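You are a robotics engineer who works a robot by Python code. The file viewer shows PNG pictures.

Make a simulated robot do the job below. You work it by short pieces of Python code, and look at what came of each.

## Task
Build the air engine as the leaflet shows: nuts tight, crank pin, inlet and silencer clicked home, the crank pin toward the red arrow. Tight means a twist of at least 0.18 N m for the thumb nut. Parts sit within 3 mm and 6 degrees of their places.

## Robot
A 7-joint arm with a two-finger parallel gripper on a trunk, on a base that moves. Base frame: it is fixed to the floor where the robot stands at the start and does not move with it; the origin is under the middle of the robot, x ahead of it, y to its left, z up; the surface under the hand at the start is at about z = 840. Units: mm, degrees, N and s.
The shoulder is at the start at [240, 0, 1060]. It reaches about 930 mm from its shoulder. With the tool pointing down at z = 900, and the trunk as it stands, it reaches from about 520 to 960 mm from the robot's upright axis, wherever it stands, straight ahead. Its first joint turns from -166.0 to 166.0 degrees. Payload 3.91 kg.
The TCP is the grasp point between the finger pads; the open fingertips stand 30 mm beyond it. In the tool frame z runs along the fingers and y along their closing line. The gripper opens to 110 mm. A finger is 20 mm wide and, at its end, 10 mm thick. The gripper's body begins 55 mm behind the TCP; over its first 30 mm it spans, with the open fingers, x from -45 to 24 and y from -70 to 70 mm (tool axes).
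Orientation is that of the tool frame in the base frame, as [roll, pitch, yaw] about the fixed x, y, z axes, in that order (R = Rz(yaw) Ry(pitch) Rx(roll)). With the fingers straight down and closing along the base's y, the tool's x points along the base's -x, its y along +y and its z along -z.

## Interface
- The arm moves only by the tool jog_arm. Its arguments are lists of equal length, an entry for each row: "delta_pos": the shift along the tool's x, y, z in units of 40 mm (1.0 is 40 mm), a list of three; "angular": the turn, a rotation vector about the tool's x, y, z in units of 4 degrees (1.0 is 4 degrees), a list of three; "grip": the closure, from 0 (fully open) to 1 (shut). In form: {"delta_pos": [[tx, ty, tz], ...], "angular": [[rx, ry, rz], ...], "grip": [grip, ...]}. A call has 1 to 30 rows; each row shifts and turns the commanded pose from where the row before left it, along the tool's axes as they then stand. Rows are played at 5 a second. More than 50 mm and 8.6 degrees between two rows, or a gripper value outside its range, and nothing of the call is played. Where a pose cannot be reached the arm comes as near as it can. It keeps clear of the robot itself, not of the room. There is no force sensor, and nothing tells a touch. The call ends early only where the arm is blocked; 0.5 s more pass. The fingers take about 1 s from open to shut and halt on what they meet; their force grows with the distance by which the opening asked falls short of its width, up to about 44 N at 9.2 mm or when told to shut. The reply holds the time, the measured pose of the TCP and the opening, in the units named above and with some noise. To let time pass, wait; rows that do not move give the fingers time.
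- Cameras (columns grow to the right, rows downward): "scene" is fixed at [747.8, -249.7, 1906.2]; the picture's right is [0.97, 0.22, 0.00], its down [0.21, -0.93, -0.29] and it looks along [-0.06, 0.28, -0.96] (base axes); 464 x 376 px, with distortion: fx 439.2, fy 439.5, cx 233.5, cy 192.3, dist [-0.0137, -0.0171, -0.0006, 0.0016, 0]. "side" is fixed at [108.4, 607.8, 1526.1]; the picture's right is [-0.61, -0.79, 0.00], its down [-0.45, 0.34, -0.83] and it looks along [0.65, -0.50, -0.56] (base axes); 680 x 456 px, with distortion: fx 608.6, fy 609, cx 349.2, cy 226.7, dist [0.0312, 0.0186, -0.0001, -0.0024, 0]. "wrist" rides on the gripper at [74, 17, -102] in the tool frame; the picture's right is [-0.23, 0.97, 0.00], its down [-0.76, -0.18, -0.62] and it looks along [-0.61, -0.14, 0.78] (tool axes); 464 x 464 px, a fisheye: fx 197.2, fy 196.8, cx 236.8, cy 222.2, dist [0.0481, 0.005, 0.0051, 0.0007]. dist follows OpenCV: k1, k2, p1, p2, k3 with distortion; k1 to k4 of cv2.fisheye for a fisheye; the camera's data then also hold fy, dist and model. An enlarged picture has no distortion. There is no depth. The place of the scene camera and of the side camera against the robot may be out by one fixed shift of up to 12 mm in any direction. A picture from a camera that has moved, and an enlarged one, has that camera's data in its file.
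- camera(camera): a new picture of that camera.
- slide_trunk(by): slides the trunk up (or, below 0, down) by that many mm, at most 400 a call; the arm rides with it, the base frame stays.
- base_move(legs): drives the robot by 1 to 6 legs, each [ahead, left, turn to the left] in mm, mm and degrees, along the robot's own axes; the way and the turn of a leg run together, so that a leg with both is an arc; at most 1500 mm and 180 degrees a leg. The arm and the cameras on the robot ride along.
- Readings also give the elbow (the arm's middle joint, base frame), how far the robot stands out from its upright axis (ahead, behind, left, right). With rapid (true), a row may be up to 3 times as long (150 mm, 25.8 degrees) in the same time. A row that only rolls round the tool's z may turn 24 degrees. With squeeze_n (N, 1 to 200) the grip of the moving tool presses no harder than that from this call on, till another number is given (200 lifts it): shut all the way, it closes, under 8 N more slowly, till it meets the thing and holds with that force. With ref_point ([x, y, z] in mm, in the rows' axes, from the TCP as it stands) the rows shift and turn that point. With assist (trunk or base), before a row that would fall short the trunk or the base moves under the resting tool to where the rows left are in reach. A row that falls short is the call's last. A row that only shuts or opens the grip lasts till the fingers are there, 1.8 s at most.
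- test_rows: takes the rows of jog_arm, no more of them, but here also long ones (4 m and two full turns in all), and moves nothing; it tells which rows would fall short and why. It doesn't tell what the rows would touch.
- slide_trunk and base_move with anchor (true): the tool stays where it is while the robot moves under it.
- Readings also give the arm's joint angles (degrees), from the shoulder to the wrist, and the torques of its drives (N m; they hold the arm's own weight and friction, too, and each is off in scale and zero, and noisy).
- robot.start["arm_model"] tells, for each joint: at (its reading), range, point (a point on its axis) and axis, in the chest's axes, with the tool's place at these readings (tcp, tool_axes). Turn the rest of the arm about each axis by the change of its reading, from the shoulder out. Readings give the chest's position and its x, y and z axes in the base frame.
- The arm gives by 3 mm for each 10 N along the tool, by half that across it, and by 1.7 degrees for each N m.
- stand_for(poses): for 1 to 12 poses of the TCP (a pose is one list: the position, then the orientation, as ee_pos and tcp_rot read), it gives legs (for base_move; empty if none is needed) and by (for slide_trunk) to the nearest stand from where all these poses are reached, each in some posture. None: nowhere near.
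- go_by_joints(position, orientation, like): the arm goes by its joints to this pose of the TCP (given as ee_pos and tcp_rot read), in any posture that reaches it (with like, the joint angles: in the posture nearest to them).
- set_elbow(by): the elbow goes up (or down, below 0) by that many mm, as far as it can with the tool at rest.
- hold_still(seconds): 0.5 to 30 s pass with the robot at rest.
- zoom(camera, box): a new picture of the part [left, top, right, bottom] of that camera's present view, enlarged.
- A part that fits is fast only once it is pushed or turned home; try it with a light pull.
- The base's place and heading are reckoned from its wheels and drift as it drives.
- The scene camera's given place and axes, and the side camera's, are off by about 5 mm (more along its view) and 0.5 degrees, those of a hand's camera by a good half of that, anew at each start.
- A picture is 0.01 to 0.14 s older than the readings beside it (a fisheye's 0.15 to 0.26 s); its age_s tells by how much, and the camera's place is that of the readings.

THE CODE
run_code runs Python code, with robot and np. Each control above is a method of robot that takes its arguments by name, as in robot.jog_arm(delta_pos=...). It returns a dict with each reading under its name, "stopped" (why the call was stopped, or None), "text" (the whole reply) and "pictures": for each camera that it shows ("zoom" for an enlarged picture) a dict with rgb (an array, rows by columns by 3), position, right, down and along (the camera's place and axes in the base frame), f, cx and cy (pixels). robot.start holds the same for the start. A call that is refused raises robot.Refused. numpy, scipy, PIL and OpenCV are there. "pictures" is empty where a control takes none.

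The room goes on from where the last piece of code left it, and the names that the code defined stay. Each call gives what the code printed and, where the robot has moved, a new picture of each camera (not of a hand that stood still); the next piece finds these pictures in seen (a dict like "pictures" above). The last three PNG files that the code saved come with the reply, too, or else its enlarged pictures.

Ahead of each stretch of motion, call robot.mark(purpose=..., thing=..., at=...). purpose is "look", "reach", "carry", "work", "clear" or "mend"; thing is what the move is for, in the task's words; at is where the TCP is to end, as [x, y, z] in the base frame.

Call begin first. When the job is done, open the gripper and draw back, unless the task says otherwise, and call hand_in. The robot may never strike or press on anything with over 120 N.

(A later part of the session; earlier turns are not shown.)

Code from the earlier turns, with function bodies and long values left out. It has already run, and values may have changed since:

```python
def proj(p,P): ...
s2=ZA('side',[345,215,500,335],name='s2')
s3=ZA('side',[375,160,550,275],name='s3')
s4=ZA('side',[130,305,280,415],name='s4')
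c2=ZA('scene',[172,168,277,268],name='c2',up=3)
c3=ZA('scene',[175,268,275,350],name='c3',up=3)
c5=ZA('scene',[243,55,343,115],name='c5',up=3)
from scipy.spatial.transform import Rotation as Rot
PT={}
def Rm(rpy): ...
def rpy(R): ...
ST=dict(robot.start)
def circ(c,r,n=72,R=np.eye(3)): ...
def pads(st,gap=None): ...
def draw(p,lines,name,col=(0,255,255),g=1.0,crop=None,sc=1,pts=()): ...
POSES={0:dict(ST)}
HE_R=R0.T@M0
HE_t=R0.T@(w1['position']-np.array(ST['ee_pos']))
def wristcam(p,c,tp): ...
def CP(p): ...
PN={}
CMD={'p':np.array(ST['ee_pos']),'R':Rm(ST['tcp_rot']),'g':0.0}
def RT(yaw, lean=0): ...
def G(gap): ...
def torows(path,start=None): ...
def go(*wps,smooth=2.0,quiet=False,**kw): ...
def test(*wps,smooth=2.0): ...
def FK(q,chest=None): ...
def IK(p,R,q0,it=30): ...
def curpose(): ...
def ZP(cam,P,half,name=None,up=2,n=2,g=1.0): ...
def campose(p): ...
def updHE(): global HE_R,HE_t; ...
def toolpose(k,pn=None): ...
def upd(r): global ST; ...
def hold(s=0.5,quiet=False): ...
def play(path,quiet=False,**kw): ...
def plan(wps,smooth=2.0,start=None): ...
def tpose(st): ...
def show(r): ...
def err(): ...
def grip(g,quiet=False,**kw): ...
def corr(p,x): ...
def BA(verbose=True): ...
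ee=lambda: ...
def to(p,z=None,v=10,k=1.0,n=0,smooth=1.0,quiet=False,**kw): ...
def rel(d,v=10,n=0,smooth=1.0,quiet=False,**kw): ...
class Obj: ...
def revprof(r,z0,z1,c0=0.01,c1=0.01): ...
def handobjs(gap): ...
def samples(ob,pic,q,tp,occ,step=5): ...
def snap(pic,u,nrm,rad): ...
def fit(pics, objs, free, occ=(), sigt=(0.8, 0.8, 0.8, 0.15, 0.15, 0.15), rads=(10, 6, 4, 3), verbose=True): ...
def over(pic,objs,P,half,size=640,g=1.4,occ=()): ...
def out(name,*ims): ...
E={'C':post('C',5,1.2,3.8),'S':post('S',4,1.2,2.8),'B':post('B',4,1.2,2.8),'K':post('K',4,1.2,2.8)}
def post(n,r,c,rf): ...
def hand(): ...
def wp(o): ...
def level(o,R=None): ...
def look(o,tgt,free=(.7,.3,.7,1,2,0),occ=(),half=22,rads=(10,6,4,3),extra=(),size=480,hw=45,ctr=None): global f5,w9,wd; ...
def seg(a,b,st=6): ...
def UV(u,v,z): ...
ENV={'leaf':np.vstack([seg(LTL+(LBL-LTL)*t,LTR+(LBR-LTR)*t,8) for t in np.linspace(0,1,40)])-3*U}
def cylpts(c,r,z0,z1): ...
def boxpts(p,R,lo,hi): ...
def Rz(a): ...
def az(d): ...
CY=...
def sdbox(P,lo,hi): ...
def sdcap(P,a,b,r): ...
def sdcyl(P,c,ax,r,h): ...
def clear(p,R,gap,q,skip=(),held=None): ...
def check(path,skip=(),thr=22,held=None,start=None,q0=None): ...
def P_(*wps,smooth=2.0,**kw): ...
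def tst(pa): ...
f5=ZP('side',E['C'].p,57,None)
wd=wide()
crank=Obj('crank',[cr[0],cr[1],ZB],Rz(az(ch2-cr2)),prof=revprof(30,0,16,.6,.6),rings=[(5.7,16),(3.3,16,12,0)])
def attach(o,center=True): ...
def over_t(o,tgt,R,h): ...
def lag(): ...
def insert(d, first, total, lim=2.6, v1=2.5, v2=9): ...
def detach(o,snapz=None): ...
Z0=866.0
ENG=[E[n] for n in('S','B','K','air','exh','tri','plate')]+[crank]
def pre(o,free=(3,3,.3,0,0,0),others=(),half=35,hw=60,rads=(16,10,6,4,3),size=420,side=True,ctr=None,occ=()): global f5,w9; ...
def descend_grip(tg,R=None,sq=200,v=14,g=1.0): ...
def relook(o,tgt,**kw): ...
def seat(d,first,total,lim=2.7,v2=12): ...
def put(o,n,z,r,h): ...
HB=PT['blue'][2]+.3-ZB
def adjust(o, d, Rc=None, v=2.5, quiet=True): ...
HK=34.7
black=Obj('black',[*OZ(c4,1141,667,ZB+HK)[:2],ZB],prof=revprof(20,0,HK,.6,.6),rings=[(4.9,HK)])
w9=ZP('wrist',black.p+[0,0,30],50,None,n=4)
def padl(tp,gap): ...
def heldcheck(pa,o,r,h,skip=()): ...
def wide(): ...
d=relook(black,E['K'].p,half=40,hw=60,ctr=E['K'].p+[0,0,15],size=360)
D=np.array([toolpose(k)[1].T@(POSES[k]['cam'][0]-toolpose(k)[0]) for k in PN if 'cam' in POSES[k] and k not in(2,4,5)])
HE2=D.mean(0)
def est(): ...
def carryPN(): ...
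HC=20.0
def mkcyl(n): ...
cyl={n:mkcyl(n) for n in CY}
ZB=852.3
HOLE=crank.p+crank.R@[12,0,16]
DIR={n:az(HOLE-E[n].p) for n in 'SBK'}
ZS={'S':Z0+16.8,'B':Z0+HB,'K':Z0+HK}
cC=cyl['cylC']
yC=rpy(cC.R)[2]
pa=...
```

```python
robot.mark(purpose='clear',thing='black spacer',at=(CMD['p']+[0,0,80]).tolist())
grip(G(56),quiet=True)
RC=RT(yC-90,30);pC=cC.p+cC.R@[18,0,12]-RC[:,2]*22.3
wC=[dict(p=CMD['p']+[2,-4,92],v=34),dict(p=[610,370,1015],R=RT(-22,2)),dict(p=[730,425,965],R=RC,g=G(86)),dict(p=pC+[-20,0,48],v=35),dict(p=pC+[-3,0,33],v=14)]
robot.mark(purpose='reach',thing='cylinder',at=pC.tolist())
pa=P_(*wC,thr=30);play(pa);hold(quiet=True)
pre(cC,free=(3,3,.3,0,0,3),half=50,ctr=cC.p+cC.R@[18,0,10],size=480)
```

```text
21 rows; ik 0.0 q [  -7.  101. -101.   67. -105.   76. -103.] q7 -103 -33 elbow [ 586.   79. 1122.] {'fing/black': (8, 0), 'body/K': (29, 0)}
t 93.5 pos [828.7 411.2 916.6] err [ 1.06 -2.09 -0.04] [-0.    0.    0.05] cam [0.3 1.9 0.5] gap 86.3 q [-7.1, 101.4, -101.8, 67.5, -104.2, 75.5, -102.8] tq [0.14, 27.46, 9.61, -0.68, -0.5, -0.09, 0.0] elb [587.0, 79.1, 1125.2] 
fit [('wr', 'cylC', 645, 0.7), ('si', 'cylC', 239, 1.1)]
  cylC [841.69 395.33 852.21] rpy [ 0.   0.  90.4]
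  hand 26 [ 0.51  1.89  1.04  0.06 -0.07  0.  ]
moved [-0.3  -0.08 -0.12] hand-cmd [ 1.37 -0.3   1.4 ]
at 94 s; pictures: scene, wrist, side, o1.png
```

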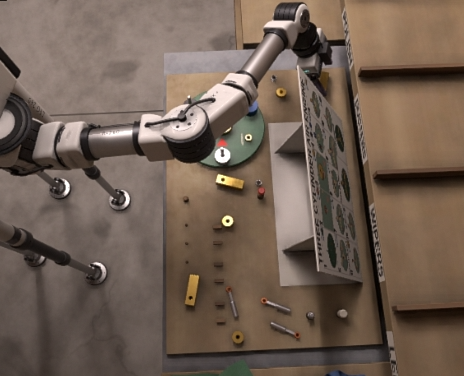

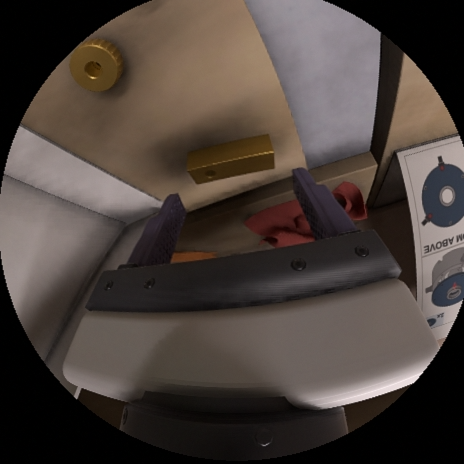

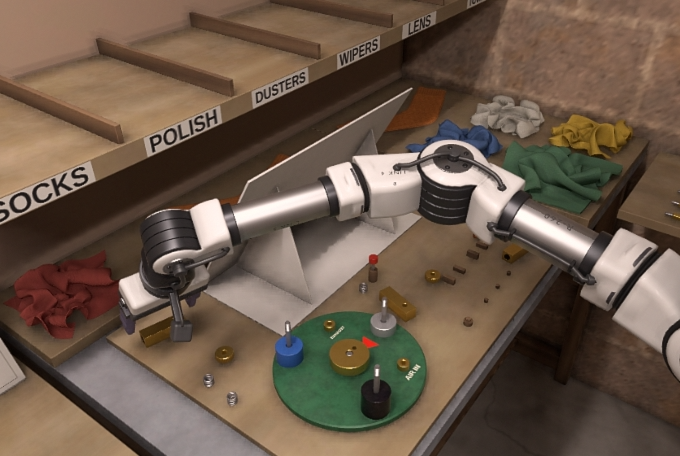

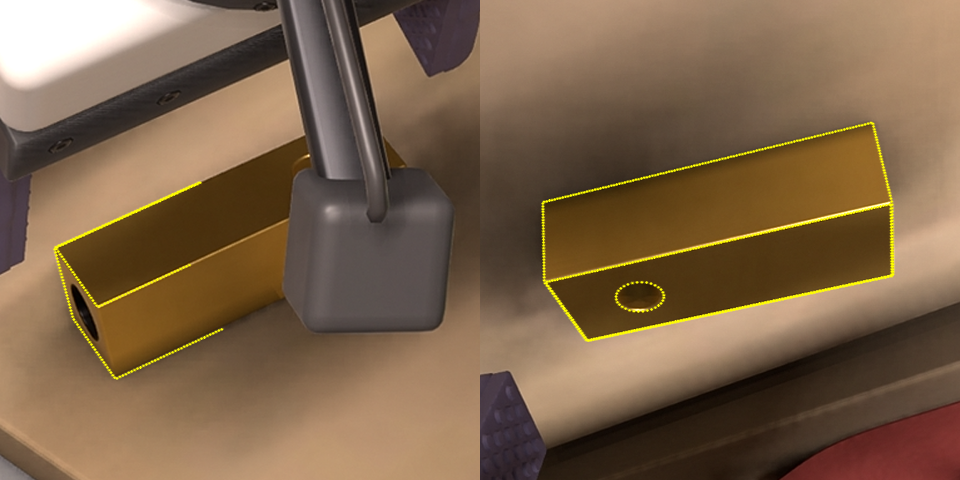

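```python
RC=RT(rpy(cC.R)[2]-90,30);pC=cC.p+cC.R@[18,0,12]-RC[:,2]*22.3
descend_grip(pC,R=RC);attach(cC,center=False);cC.p[1]=-18
def aim(o,dirn): return Rz(dirn-az((CMD['R']@o.R)[:,0]))@CMD['R']
Rp=aim(cC,DIR['K']);tg=over_t(cC,E['K'].p,Rp,4.5)
pa=P_(dict(p=CMD['p']+[-4,0,40],v=20),dict(p=[740,415,975],R=RT(-12,30)),dict(p=[600,320,1005],R=RT(-80,30)),dict(p=tg+[0,0,20],R=Rp),dict(p=tg+[0,0,10],v=20),dict(p=tg,v=4.5),held=([-14,-34,10],[14,34,38]),skip=['K'])
pb=plan([dict(p=over_t(cC,[*E['K'].p[:2],ZS['K']],Rp,0))],start=dict(p=pa[-1][0],R=Rp,g=1));tst(pa+pb)
robot.mark(purpose='carry',thing='cylinder',at=pb[-1][0].tolist())
play(pa);hold(quiet=True)
d=look(cC,E['K'].p,free=(1.5,.6,1.5,1.5,1.5,1.5),half=50,hw=70,rads=(18,12,8,5,3),ctr=E['K'].p+[15,-6,3])
```

```text
t 96.3 pos [830.3 413.1 883.3] err [ 0.57 -0.3   0.48] [-0.09 -0.1  -0.17] cam [-0.5  0.3  0.6] gap 68.0 q [-7.7, 99.0, -103.7, 67.2, -106.1, 73.6, -100.8] tq [0.21, 24.78, 8.11, -1.04, -0.24, -0.02, -0.06] elb [592.3, 81.0, 1112.4] 
cylC in hand [  5.26 -17.86  33.26]
22 rows; ik 0.0 q [  7. 114. -94. 104. -55. 108.  26.] q7 -102 26 elbow [ 571.   -8. 1202.] {}
every row is in reach
t 101.1 pos [541.8 253.5 981.8] err [-1.11 -2.07  0.05] [0.03 0.08 0.11] cam [ 0.5 -2.   0.3] gap 68.0 q [7.7, 114.1, -94.0, 104.4, -54.8, 107.9, 25.3] tq [0.13, 19.13, 9.48, -1.45, 0.05, 0.64, -0.07] elb [569.9, -6.3, 1202.1] 
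cylC in hand [  6.29 -18.05  33.37] world [522.57 249.76 950.34] axis [-0.   -0.01  1.  ] yaw -20.4 to target [-0.74  0.75 -4.52] | hand-cmd [ 0.33 -1.63  0.74] PN [ 1.35  0.54  0.7   0.29 -0.32  0.18]
at 102 s; pictures: scene, wrist, side, o1.png
```

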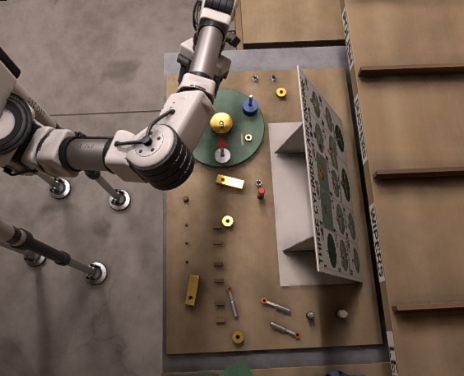

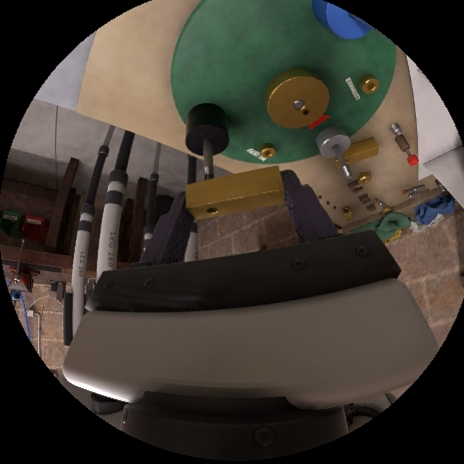

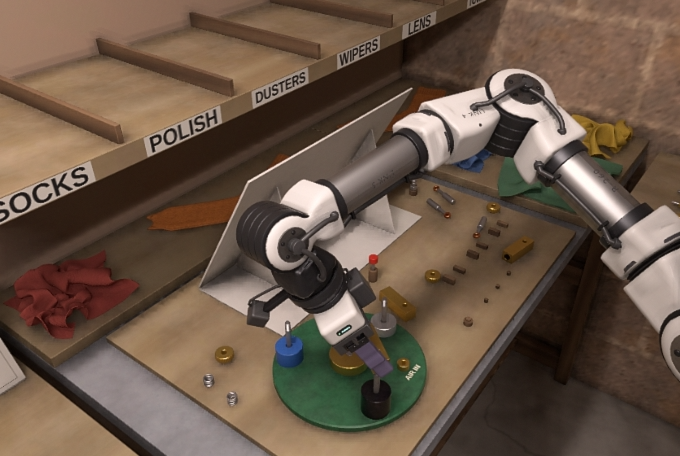

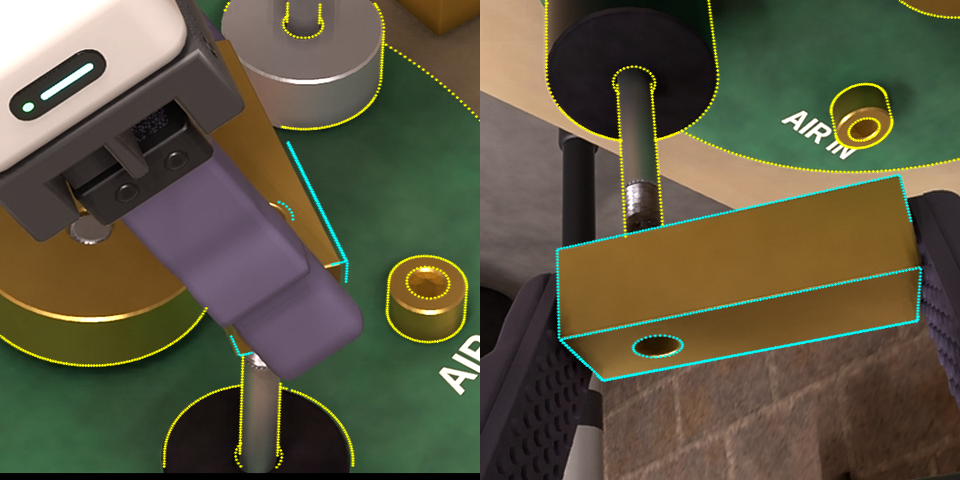

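```python
out('o1',over(f5,[cC,E['K']],E['K'].p+[0,0,12],22,760,g=1.8),over(w9,[cC,E['K']],E['K'].p+[0,0,10],24,760,g=1.8))
```

```text
at 102 s; pictures: o1.png
```

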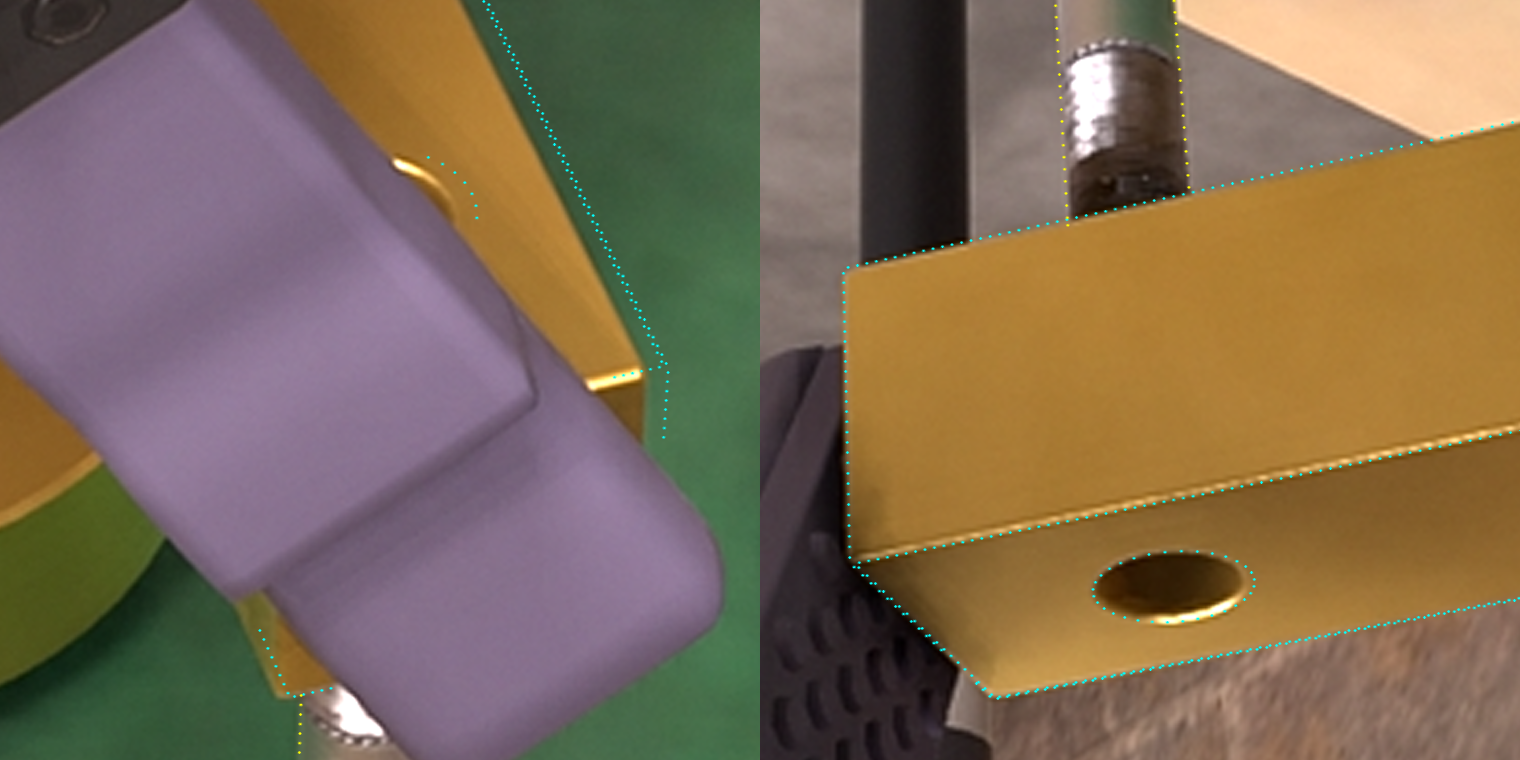

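```python
for o in cyl.values(): o.box=([-15.8,-10.78,.22],[51.8,10.78,19.78]);o.polys=[];o.rings=[(4.7,HC)]
cC.p=cC.p+hand()[1].T@np.array([.3,.85,.4])
fit(wd+[w9,f5],ENG+[cC],{cC:(1.5,.6,1.5,1.5,1.5,1.5)},rads=(10,8,5,3),verbose=False)
d=E['K'].p-wp(cC)[0];print(cC.p,d,wp(cC)[1][:,2],rpy(wp(cC)[1]))
out('o1',over(f5,[cC,E['K']],E['K'].p+[0,0,12],22,560,g=1.8),over(w9,[cC,E['K']],E['K'].p+[15,-6,10],44,560,g=1.8))
```

```text
[  7.06 -17.79  32.01] [-1.43 -0.43 -5.31] [-0.   -0.01  1.  ] [  0.49  -0.05 -20.01]
at 102 s; pictures: o1.png
```

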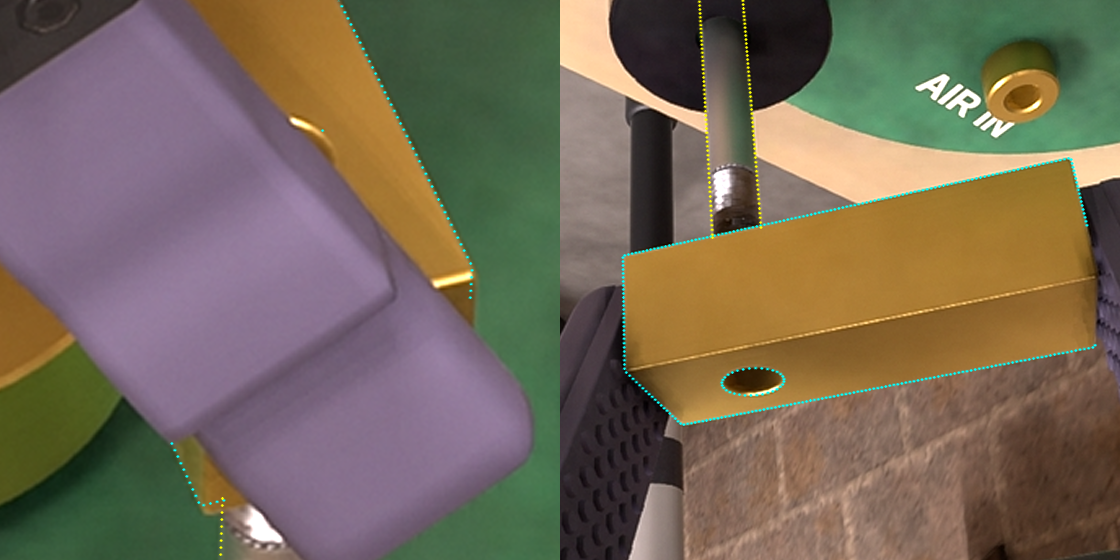

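```python
adjust(cC,np.array([d[0]*.9,d[1]*.9,d[2]+1.2]),level(cC))
d=relook(cC,E['K'].p,half=44,hw=70,ctr=E['K'].p+[15,-6,3],size=360,free=(.3,.2,.3,.4,.4,.3))
if np.linalg.norm(d[:2])<1.0: ok=seat(d,5.5,E['K'].p[2]-ZS['K'])
```

```text
cylC in hand [  7.03 -17.8   32.01] world [521.73 251.86 946.19] axis [-0.01  0.    1.  ] yaw -20.0 to target [ 0.1  -1.35 -0.38] | hand-cmd [-0.06 -0.18 -0.02] PN [ 0.58  0.24  0.62  0.36 -0.28  0.34]
at 103 s; pictures: scene, wrist, side, o1.png
```

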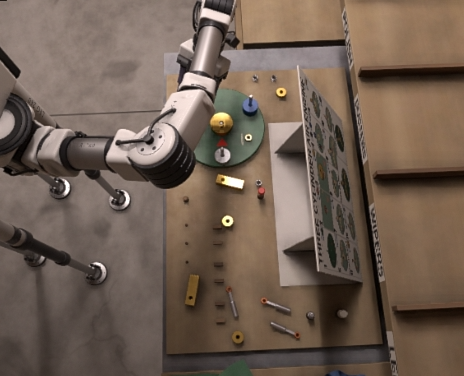

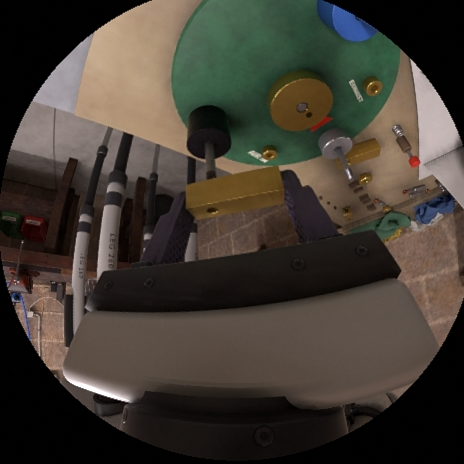

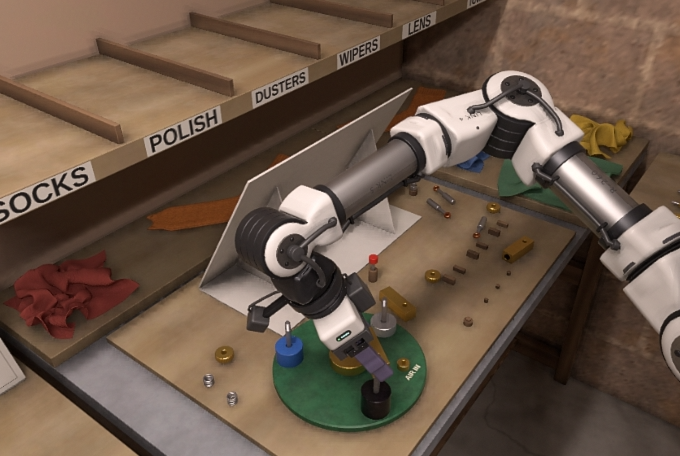

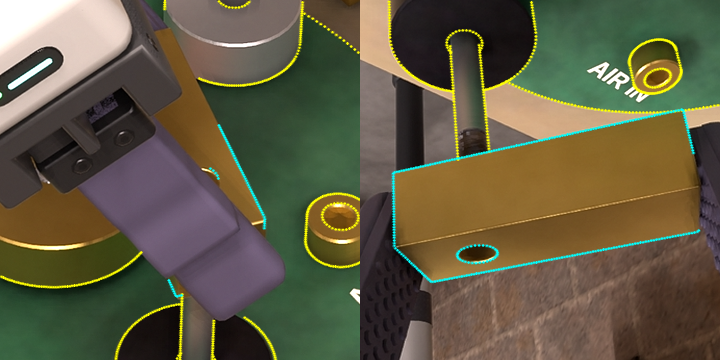

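```python
def seat(d,first,total,lim=2.7,v2=12):
    p0=CMD['p'].copy();l0=hand()[0]-p0
    go(dict(p=p0+[d[0],d[1],max(-.4,min(0,d[2]+.8))],v=1),dict(p=p0+[d[0],d[1],d[2]-first+min(l0[2],0)],v=2.5),smooth=1)
    print('lag',lag())
    if lag()[2]>lim: print('held up');return False
    go(dict(p=p0+[d[0],d[1],d[2]-total+l0[2]*.3+4],v=v2),dict(p=p0+[d[0],d[1],d[2]-total+l0[2]*.3-.2],v=4),smooth=1.5);print('lag',lag());return lag()[2]<lim
ok=seat(d,5.5,E['K'].p[2]-ZS['K'])
d=relook(cC,[*E['K'].p[:2],ZS['K']],half=44,hw=70,ctr=[*(E['K'].p+[15,-6,3])[:2],ZS['K']+10],size=360,free=(.3,.2,.3,.4,.4,.3))
```

```text
t 104.6 pos [541.6 254.5 969.4] err [-0.25  0.43 -2.25] [-0.12 -0.28  0.02] cam [-0.3 -3.   1.7] gap 68.0 q [7.1, 113.3, -95.1, 105.0, -55.7, 107.2, 25.9] tq [0.08, 19.22, 9.42, -1.54, 0.04, 0.71, -0.06] elb [573.1, -8.5, 1198.1] 
lag [-0.38 -1.21 -1.17]
t 106.1 pos [542.9 253.  931.4] err [ 1.05 -1.07 -0.45] [-0.09 -0.2   0.07] cam [-1.1 -1.2  2.2] gap 68.0 q [6.5, 110.4, -98.4, 106.1, -59.0, 104.2, 26.6] tq [0.04, 18.79, 9.61, -1.16, 0.12, 0.53, -0.07] elb [579.3, -2.8, 1181.8] 
lag [ 0.32 -1.44  0.87]
cylC in hand [  6.89 -17.85  32.17] world [521.87 250.51 901.49] axis [-0.  0.  1.] yaw -20.1 to target [-0.03 -0.   -0.79] | hand-cmd [ 0.17 -0.07  1.  ] PN [-0.88  1.    1.44  0.32 -0.19  0.2 ]
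at 107 s; pictures: scene, wrist, side, o1.png
```

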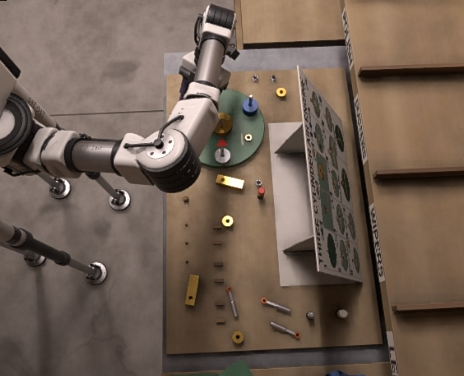

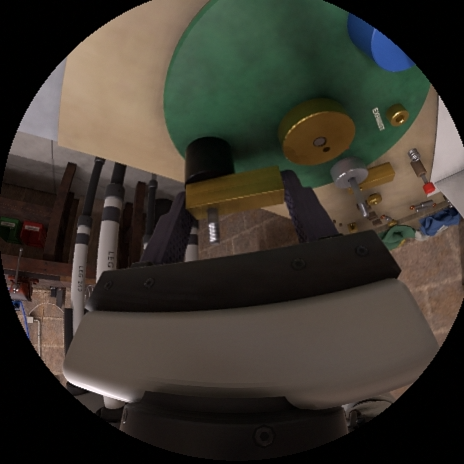

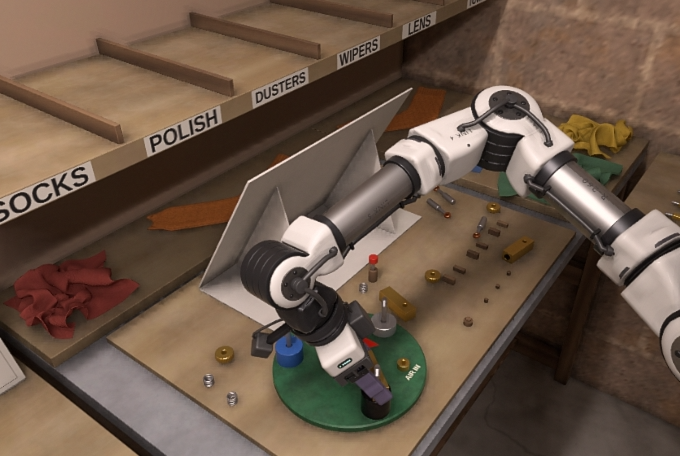

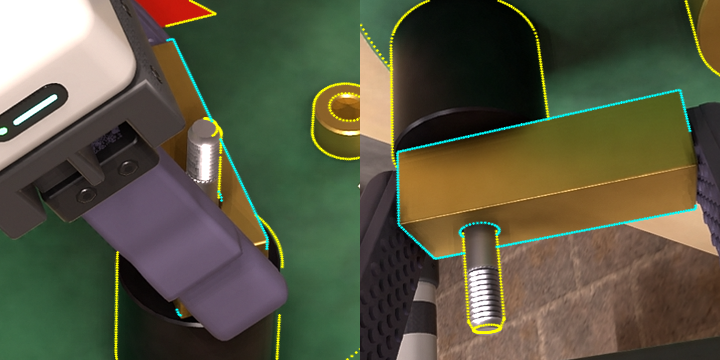

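```python
rel([0,0,-.8],v=2,quiet=True)
def putcyl(o,n):
    y=rpy(wp(o)[1])[2];o.tool=False;o.p=np.array([*E[n].p[:2],ZS[n]]);o.R=Rz(y);ENV[o.name]=boxpts(o.p,o.R,[-16,-11,0],[52,11,20]);ENG.append(o)
putcyl(cC,'K')
robot.mark(purpose='clear',thing='cylinder',at=(CMD['p']+[0,0,60]).tolist())
grip(G(82),quiet=True)
cA=cyl['cylA'];RA=RT(rpy(cA.R)[2]);pA=cA.p+cA.R@[19,0,0]+[0,0,33]
robot.mark(purpose='reach',thing='cylinder',at=pA.tolist())
pa=P_(dict(p=CMD['p']+[3,8,55],v=28),dict(p=[640,130,985],R=RT(-20,4),g=G(38)),dict(p=pA+[0,0,70],R=RA),dict(p=pA+[0,0,30],v=25));tst(pa)
check(plan([dict(p=pA)],start=dict(p=pa[-1][0],R=RA,g=G(38))),start=dict(p=pa[-1][0],R=RA),q0=IK(pA,RA,[45,95,-85,115,-85,93,-125])[0])
play(pa);hold(quiet=True)
pre(cA,free=(3,3,.3,0,0,3),half=50,ctr=cA.p+cA.R@[18,0,10],size=420,occ=ENG)
```

```text
20 rows; ik 0.0 q [  46.   88.  -79.  116.  -87.  100. -108.] q7 -108 26 elbow [ 514. -235. 1053.] {'fing/black': (6, 0), 'fing/cylC': (7, 0)}
every row is in reach
3 rows; ik 0.0 q [  47.   93.  -87.  117.  -86.   91. -109.] q7 -109 -109 elbow [ 509. -240. 1082.] {'fing/cylA': (8, 1), 'body/S': (14, 2)}
t 112.5 pos [667.8  84.  914.1] err [ 1.76 -1.82 -1.  ] [-0.2  -0.1   0.01] cam [-0.3  0.   0.2] gap 38.2 q [47.2, 93.8, -83.5, 116.6, -84.0, 94.2, -109.0] tq [-0.13, 17.73, 10.54, 0.04, -0.15, 0.01, -0.08] elb [512.8, -238.1, 1088.5] 
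fit [('wr', 'cylA', 346, 0.4), ('si', 'cylA', 225, 0.5)]
  cylA [646.75  86.53 852.11] rpy [ 0.   0.  -1.3]
  hand 31 [-0.13  0.62 -0.39 -0.02 -0.01  0.03]
moved [-0.29  0.3   0.01] hand-cmd [ 1.83 -1.2  -1.49]
at 113 s; pictures: scene, wrist, side, o1.png
```

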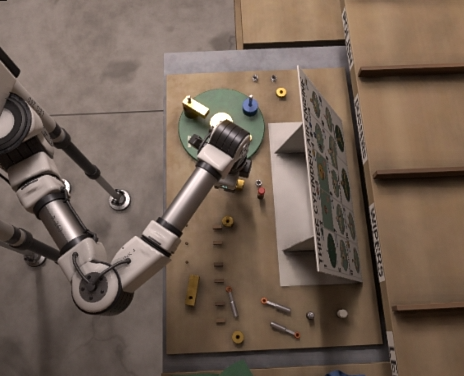

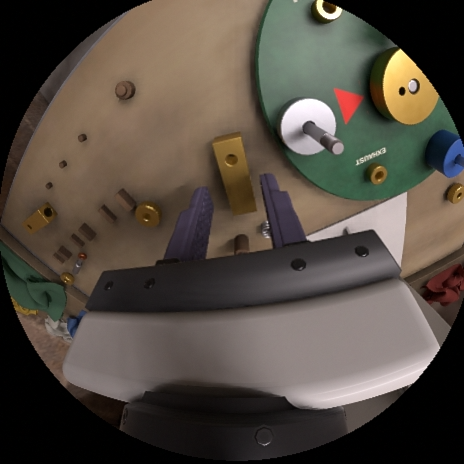

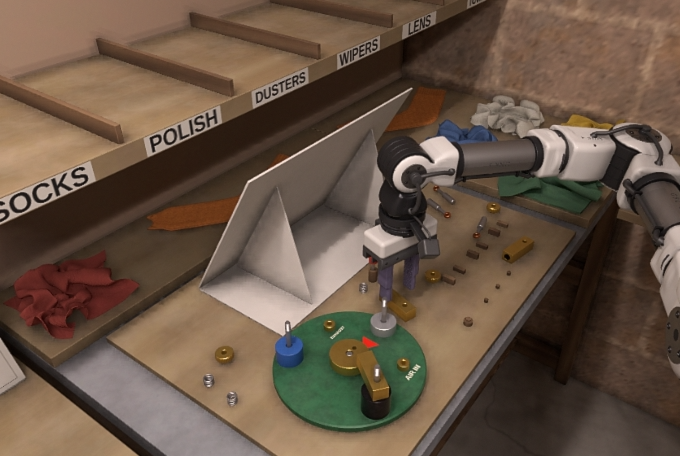

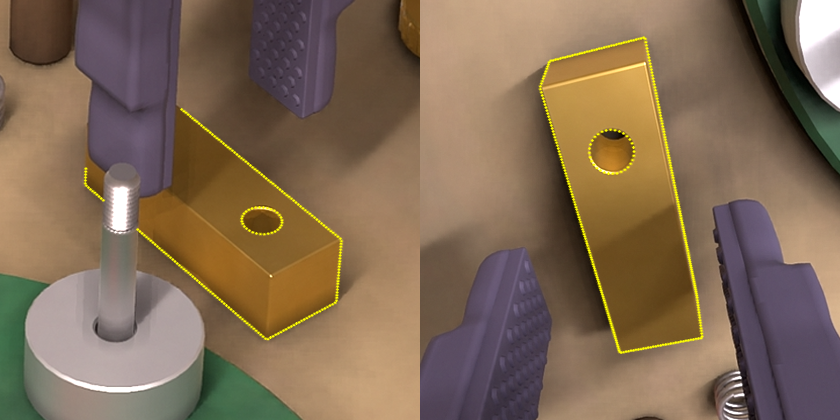

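```python
RA=RT(rpy(cA.R)[2]);pA=cA.p+cA.R@[19,0,0]+[0,0,34]
descend_grip(pA,R=RA);attach(cA)
Rp=aim(cA,DIR['B']);tg=over_t(cA,E['B'].p,Rp,4.5)
pa=P_(dict(p=CMD['p']+[0,0,50],R=RT(-6),v=28),dict(p=[662,110,985],R=RT(-30)),dict(p=[tg[0],tg[1]-15,tg[2]+16],R=RT(-120)),dict(p=tg+[0,0,10],R=Rp,v=20),dict(p=tg,v=4.5),held=([-33,-11,14],[35,11,34]),skip=['B'])
pb=plan([dict(p=over_t(cA,[*E['B'].p[:2],ZS['B']],Rp,0))],start=dict(p=pa[-1][0],R=Rp,g=1));check(pa+pb,skip=['B']);tst(pa+pb)
robot.mark(purpose='carry',thing='cylinder',at=pb[-1][0].tolist())
play(pa);hold(quiet=True)
d=look(cA,E['B'].p,free=(1.5,.3,1,1,1,1),half=42,hw=65,rads=(18,12,8,5,3),ctr=E['B'].p+[-6,-8,8])
```

```text
t 115.0 pos [663.9  85.7 886.5] err [-0.93 -0.99 -0.35] [-0.1  -0.1   0.12] cam [ 0.8  1.6 -0.8] gap 21.6 q [47.4, 91.9, -86.7, 117.6, -87.0, 92.1, -108.4] tq [-0.11, 18.44, 9.87, 0.12, -0.11, 0.14, -0.05] elb [509.8, -243.4, 1076.7] 
cylA in hand [17.34  0.   33.96]
22 rows; ik 0.0 q [ 18. 112. -91. 100. -68.  85.  28.] q7 -108 28 elbow [ 568.  -71. 1198.] {'body/S': (19, 0)}
26 rows; ik 0.0 q [ 18. 109. -95. 102. -72.  81.  30.] q7 -108 30 elbow [ 576.  -70. 1176.] {'fing/blue': (4, 25), 'body/S': (19, 0)}
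every row is in reach
t 119.8 pos [656.4 279.  974. ] err [-1.81  0.13 -1.43] [-0.   -0.   -0.11] cam [ 0.9 -2.2 -1.2] gap 21.6 q [18.3, 109.2, -88.5, 100.3, -71.0, 88.1, 29.6] tq [-0.24, 19.81, 10.46, -1.23, -0.22, 0.03, -0.1] elb [575.9, -75.0, 1177.3] 
cylA in hand [18.43  0.23 34.64] world [670.54 293.28 938.34] axis [-0.01  0.01  1.  ] yaw -127.8 to target [-1.78 -0.65 -1.38] | hand-cmd [ 0.72 -0.04 -2.5 ] PN [ 2.34 -0.06 -0.77 -0.04 -0.3   0.02]
at 120 s; pictures: scene, wrist, side, o1.png
```

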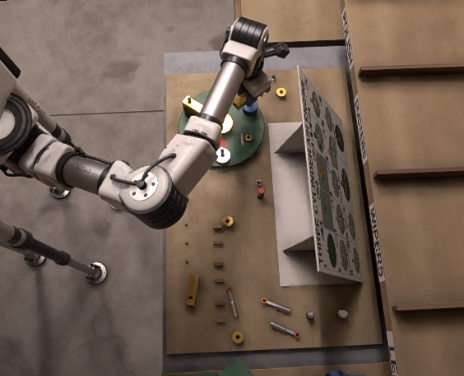

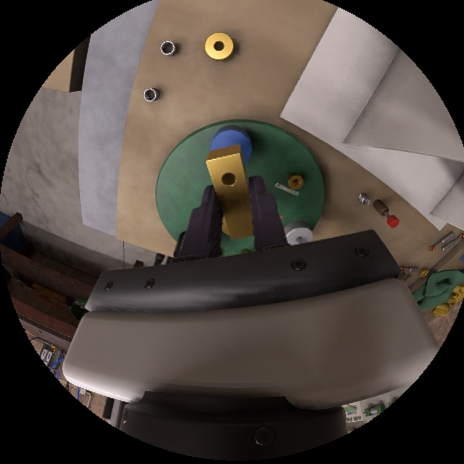

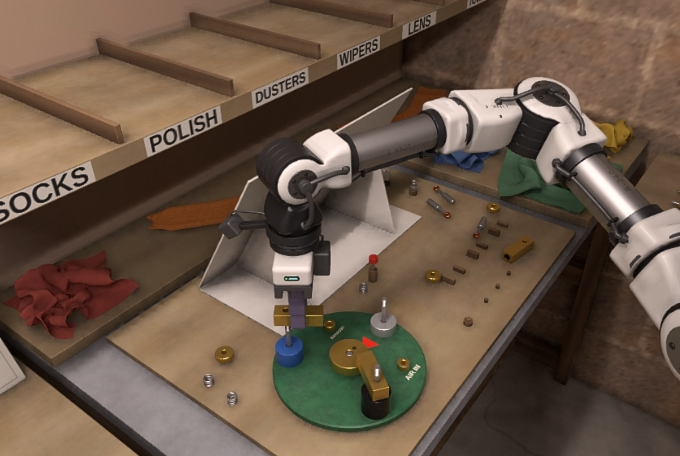

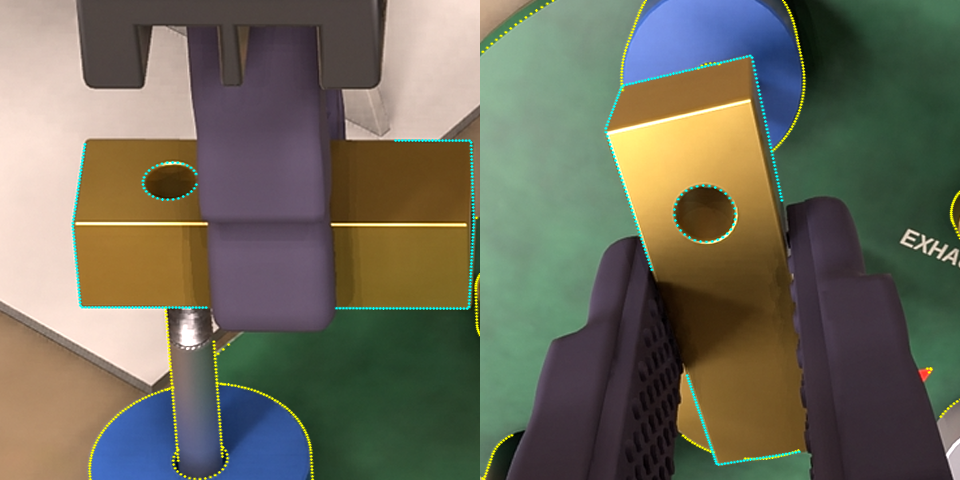

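```python
adjust(cA,np.array([d[0]*.9,d[1]*.9,0]),level(cA))
d=relook(cA,E['B'].p,half=42,hw=65,ctr=E['B'].p+[-6,-8,8],size=300)
if np.linalg.norm(d[:2])<1.4:
    ok=seat(d,5.5,E['B'].p[2]-ZS['B'])
    d=relook(cA,[*E['B'].p[:2],ZS['B']],half=42,hw=65,ctr=[*(E['B'].p+[-6,-8,8])[:2],ZS['B']+10],size=360)
```

```text
cylA in hand [18.58  0.31 34.23] world [667.97 289.78 938.19] axis [ 0.01 -0.    1.  ] yaw -128.2 to target [ 0.79  2.86 -1.23] | hand-cmd [-0.37 -3.15 -3.09] PN [-0.01 -1.72 -0.04  0.21 -0.18 -0.2 ]
at 122 s; pictures: scene, wrist, side, o1.png
```

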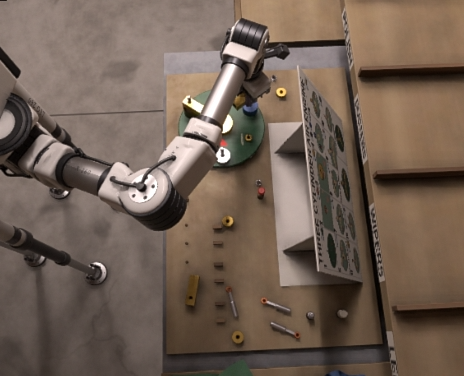

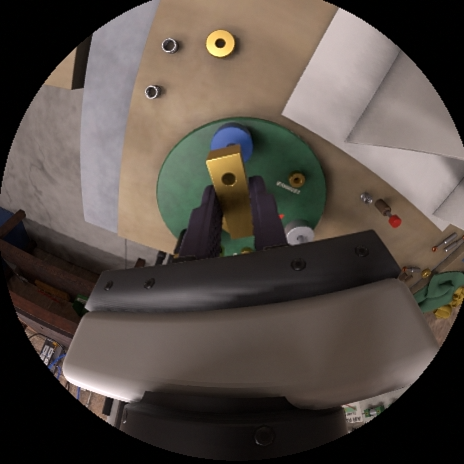

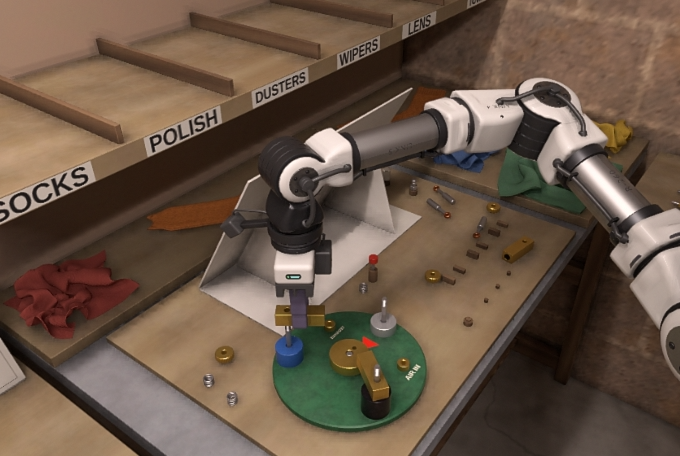

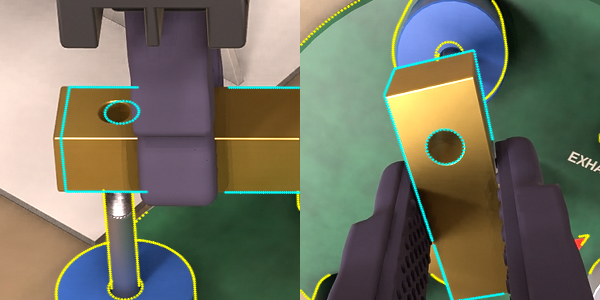

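```python
def score(pics,objs,occ=()):
    tot=[]
    for p in pics:
        q=CP(p);tp=toolpose(p['pose']);oc=list(objs)+list(occ)+handobjs(POSES[p['pose']]['finger_gap']);s_=[]
        for o in objs:
            L,Tn=samples(o,p,q,tp,oc)
            if len(L)<8: continue
            p0,R0=o.world(tp);u=proj(q,p0+L@R0.T);t=proj(q,p0+(L+.05*Tn)@R0.T)-u;t/=np.linalg.norm(t,axis=1)[:,None]+1e-12
            dd,w=snap(p,u,t[:,::-1]*[1,-1],4);s_.append((np.mean(w*np.exp(-.5*(dd/1.2)**2)),3 if o.tool else 1))
        if s_: s_=np.array(s_);tot.append((s_[:,0]*s_[:,1]).sum()/s_[:,1].sum())
    return np.array(tot)
LAST={'off':np.zeros(3)}
def look(o,tgt,free=(.7,.3,.7,1,2,0),occ=(),half=22,rads=(14,10,6,4,3),extra=(),size=480,hw=45,ctr=None,more=(),draw_=True):
    global w9,f5,wd
    k=carryPN();c=wp(o)[0] if ctr is None else np.array(ctr)
    w9=ZP('wrist',c,hw,None);f5=ZP('side',c,57,None);wd=wide();pics=wd+[w9,f5]+list(more)
    objs=ENG+[o]+list(extra);e0=tpose(ST)[0];p0,R0=o.p.copy(),o.R.copy();res=[]
    for st in (CMD['p']+LAST['off'],est()[0],CMD['p']):
        if any(np.linalg.norm(st-r_[4])<.6 for r_ in res): continue
        o.p,o.R=p0.copy(),R0.copy();PN[k]=np.r_[st-e0,0,0,0]
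        fit(pics,objs,{o:free},rads=rads,occ=occ,verbose=False,sigt=(2,2,2,.18,.18,.18))
        sc=score(pics,objs,occ);res.append((sc.mean(),PN[k].copy(),o.p.copy(),o.R.copy(),st,sc))
    b=max(res,key=lambda r_:r_[0]);PN[k],o.p,o.R=b[1:4];LAST['off']=hand()[0]-CMD['p']
    p,R=wp(o);print(o.name,'in hand',o.p,'world',p,'axis',R[:,2].round(3),'yaw',rpy(R)[2].round(1),'to target',np.array(tgt)-p,'| hand-cmd',LAST['off'],'scores',[round(r_[0],2) for r_ in res],b[5])
    if draw_: out('o1',over(f5,objs,c,half,size,occ=occ),over(w9,objs,c,half,size,occ=occ))
    return np.array(tgt)-p
cA.p=np.array([18.43,.23,34.64]);LAST['off']=np.array([.72,0,-2.5])
import time;t0=time.time()
d=look(cA,E['B'].p,free=(.4,.2,.4,.6,.6,.3),half=42,hw=65,ctr=E['B'].p+[-6,-8,8],size=420);print(time.time()-t0)
```

```text
cylA in hand [18.42  0.25 34.68] world [668.97 291.81 938.79] axis [ 0. -0.  1.] yaw -127.8 to target [-0.2   0.82 -1.83] | hand-cmd [ 0.84 -0.96 -2.  ] scores [np.float64(0.79), np.float64(0.79), np.float64(0.79)] [0.82 0.76 0.79]
12.66716718673706
at 122 s; pictures: o1.png
```

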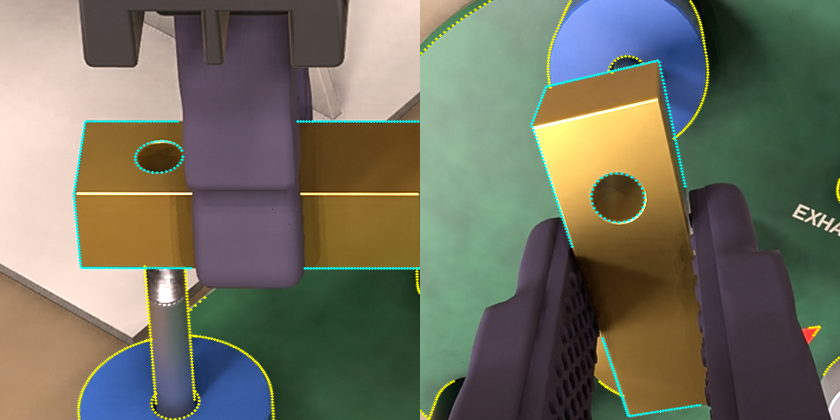

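```python
ok=seat(d,5.5,E['B'].p[2]-ZS['B'])
d=relook(cA,[*E['B'].p[:2],ZS['B']],half=42,hw=65,ctr=[*(E['B'].p+[-6,-8,8])[:2],ZS['B']+10],size=360)
```

```text
t 123.2 pos [657.4 278.2 963.1] err [ 0.54 -0.65 -3.04] [-0.05  0.1  -0.31] cam [-1.  -2.2  0.7] gap 21.6 q [18.5, 108.2, -89.0, 100.6, -71.1, 87.4, 29.4] tq [-0.21, 20.4, 11.08, -1.21, -0.2, -0.02, -0.01] elb [574.3, -74.5, 1173.1] 
lag [ 0.04 -1.84 -2.41]
t 124.7 pos [657.2 278.3 926.8] err [ 0.34 -0.55 -0.78] [-0.23 -0.14 -0.31] cam [-1.8 -2.4 -0.4] gap 21.6 q [18.3, 105.8, -92.2, 102.0, -74.3, 84.5, 30.5] tq [-1.57, 19.14, 11.34, -0.8, -0.05, -0.65, -0.12] elb [577.8, -74.4, 1153.0] 
lag [-0.8 -1.8 -0.9]
cylA in hand [18.48  0.3  34.58] world [669.07 292.97 892.69] axis [-0.    0.01  1.  ] yaw -128.0 to target [-0.31 -0.34 -0.98] | hand-cmd [ 0.83 -0.48 -0.33] scores [np.float64(0.76), np.float64(0.54), np.float64(0.76)] [0.84 0.77 0.69]
at 125 s; pictures: scene, wrist, side, o1.png
```

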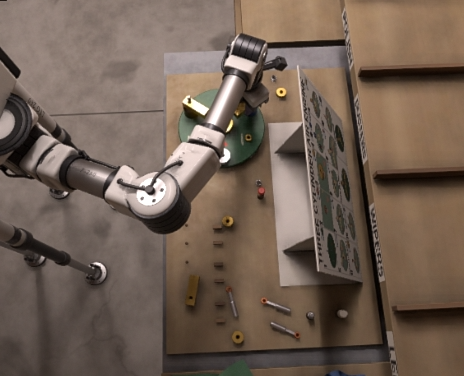

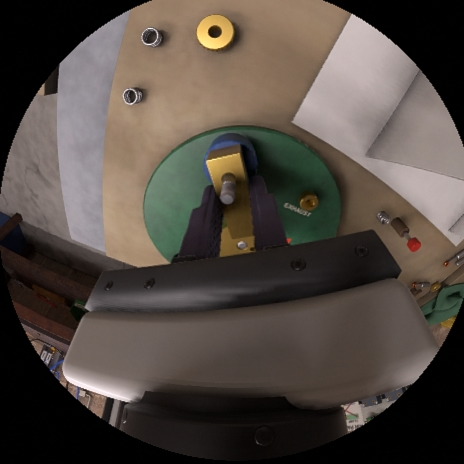

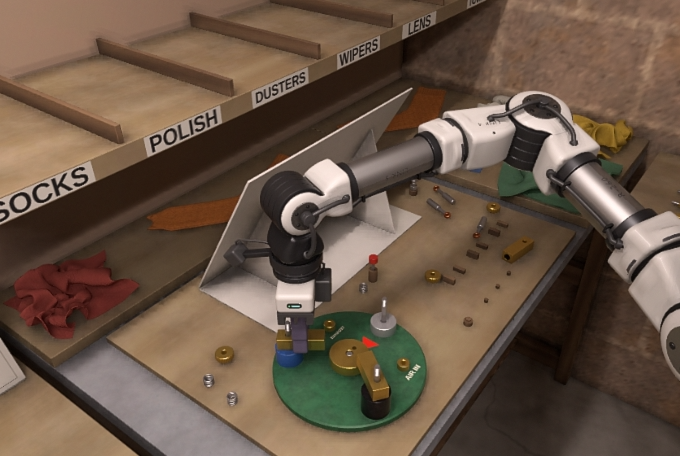

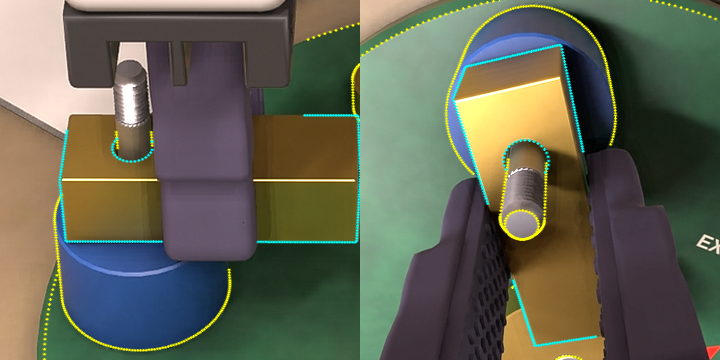

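```python
rel([-.3,-.5,-.9],v=2,quiet=True);putcyl(cA,'B')
robot.mark(purpose='clear',thing='cylinder',at=(CMD['p']+[0,0,55]).tolist())
grip(G(38),quiet=True)
cB=cyl['cylB'];RB=RT(rpy(cB.R)[2]-360);pB=cB.p+cB.R@[19,0,0]+[0,0,34]
robot.mark(purpose='reach',thing='cylinder',at=pB.tolist())
pa=P_(dict(p=CMD['p']+[0,0,55],v=28),dict(p=[640,170,990],R=RT(-150)),dict(p=pB+[0,25,80],R=RT(-255)),dict(p=pB+[0,0,32],R=RB,v=25));tst(pa)
check(pa+plan([dict(p=pB)],start=dict(p=pa[-1][0],R=RB,g=G(38))))
play(pa);hold(quiet=True)
pre(cB,free=(3,3,.3,0,0,3),half=50,ctr=cB.p+cB.R@[18,0,10],size=420,occ=ENG)
```

```text
23 rows; ik 0.0 q [ 83. 117. -98. 115. -68.  73. 112.] q7 30 112 elbow [ 316. -316. 1217.] {'fing/cylA': (7, 0), 'fing/blue': (8, 0), 'cam/leaf': (8, 3)}
every row is in reach
26 rows; ik 0.0 q [  82.  115. -101.  115.  -72.   70.  113.] q7 30 113 elbow [ 324. -321. 1203.] {'fing/cylA': (7, 0), 'fing/cylB': (8, 24), 'fing/blue': (8, 0), 'cam/leaf': (8, 3)}
t 131.6 pos [ 641.5 -189.2  914.4] err [-0.24  0.34 -3.67] [-0.09 -0.11  0.13] cam [-1.5  0.4  0.5] gap 37.5 q [83.4, 106.1, -91.1, 114.7, -75.9, 82.3, 115.2] tq [0.18, 17.71, 10.11, -0.39, -0.16, 0.07, -0.05] elb [317.1, -341.2, 1159.1] 
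fit [('wr', 'cylB', 338, 0.3), ('si', 'cylB', 205, 0.3)]
  cylB [ 643.15 -208.07  852.01] rpy [-0.   0.  94.6]
  hand 36 [ 0.67 -0.31  1.62  0.02  0.01  0.05]
moved [-0.2   0.4  -0.05] hand-cmd [ 0.43  0.13 -1.65]
at 132 s; pictures: scene, wrist, side, o1.png
```

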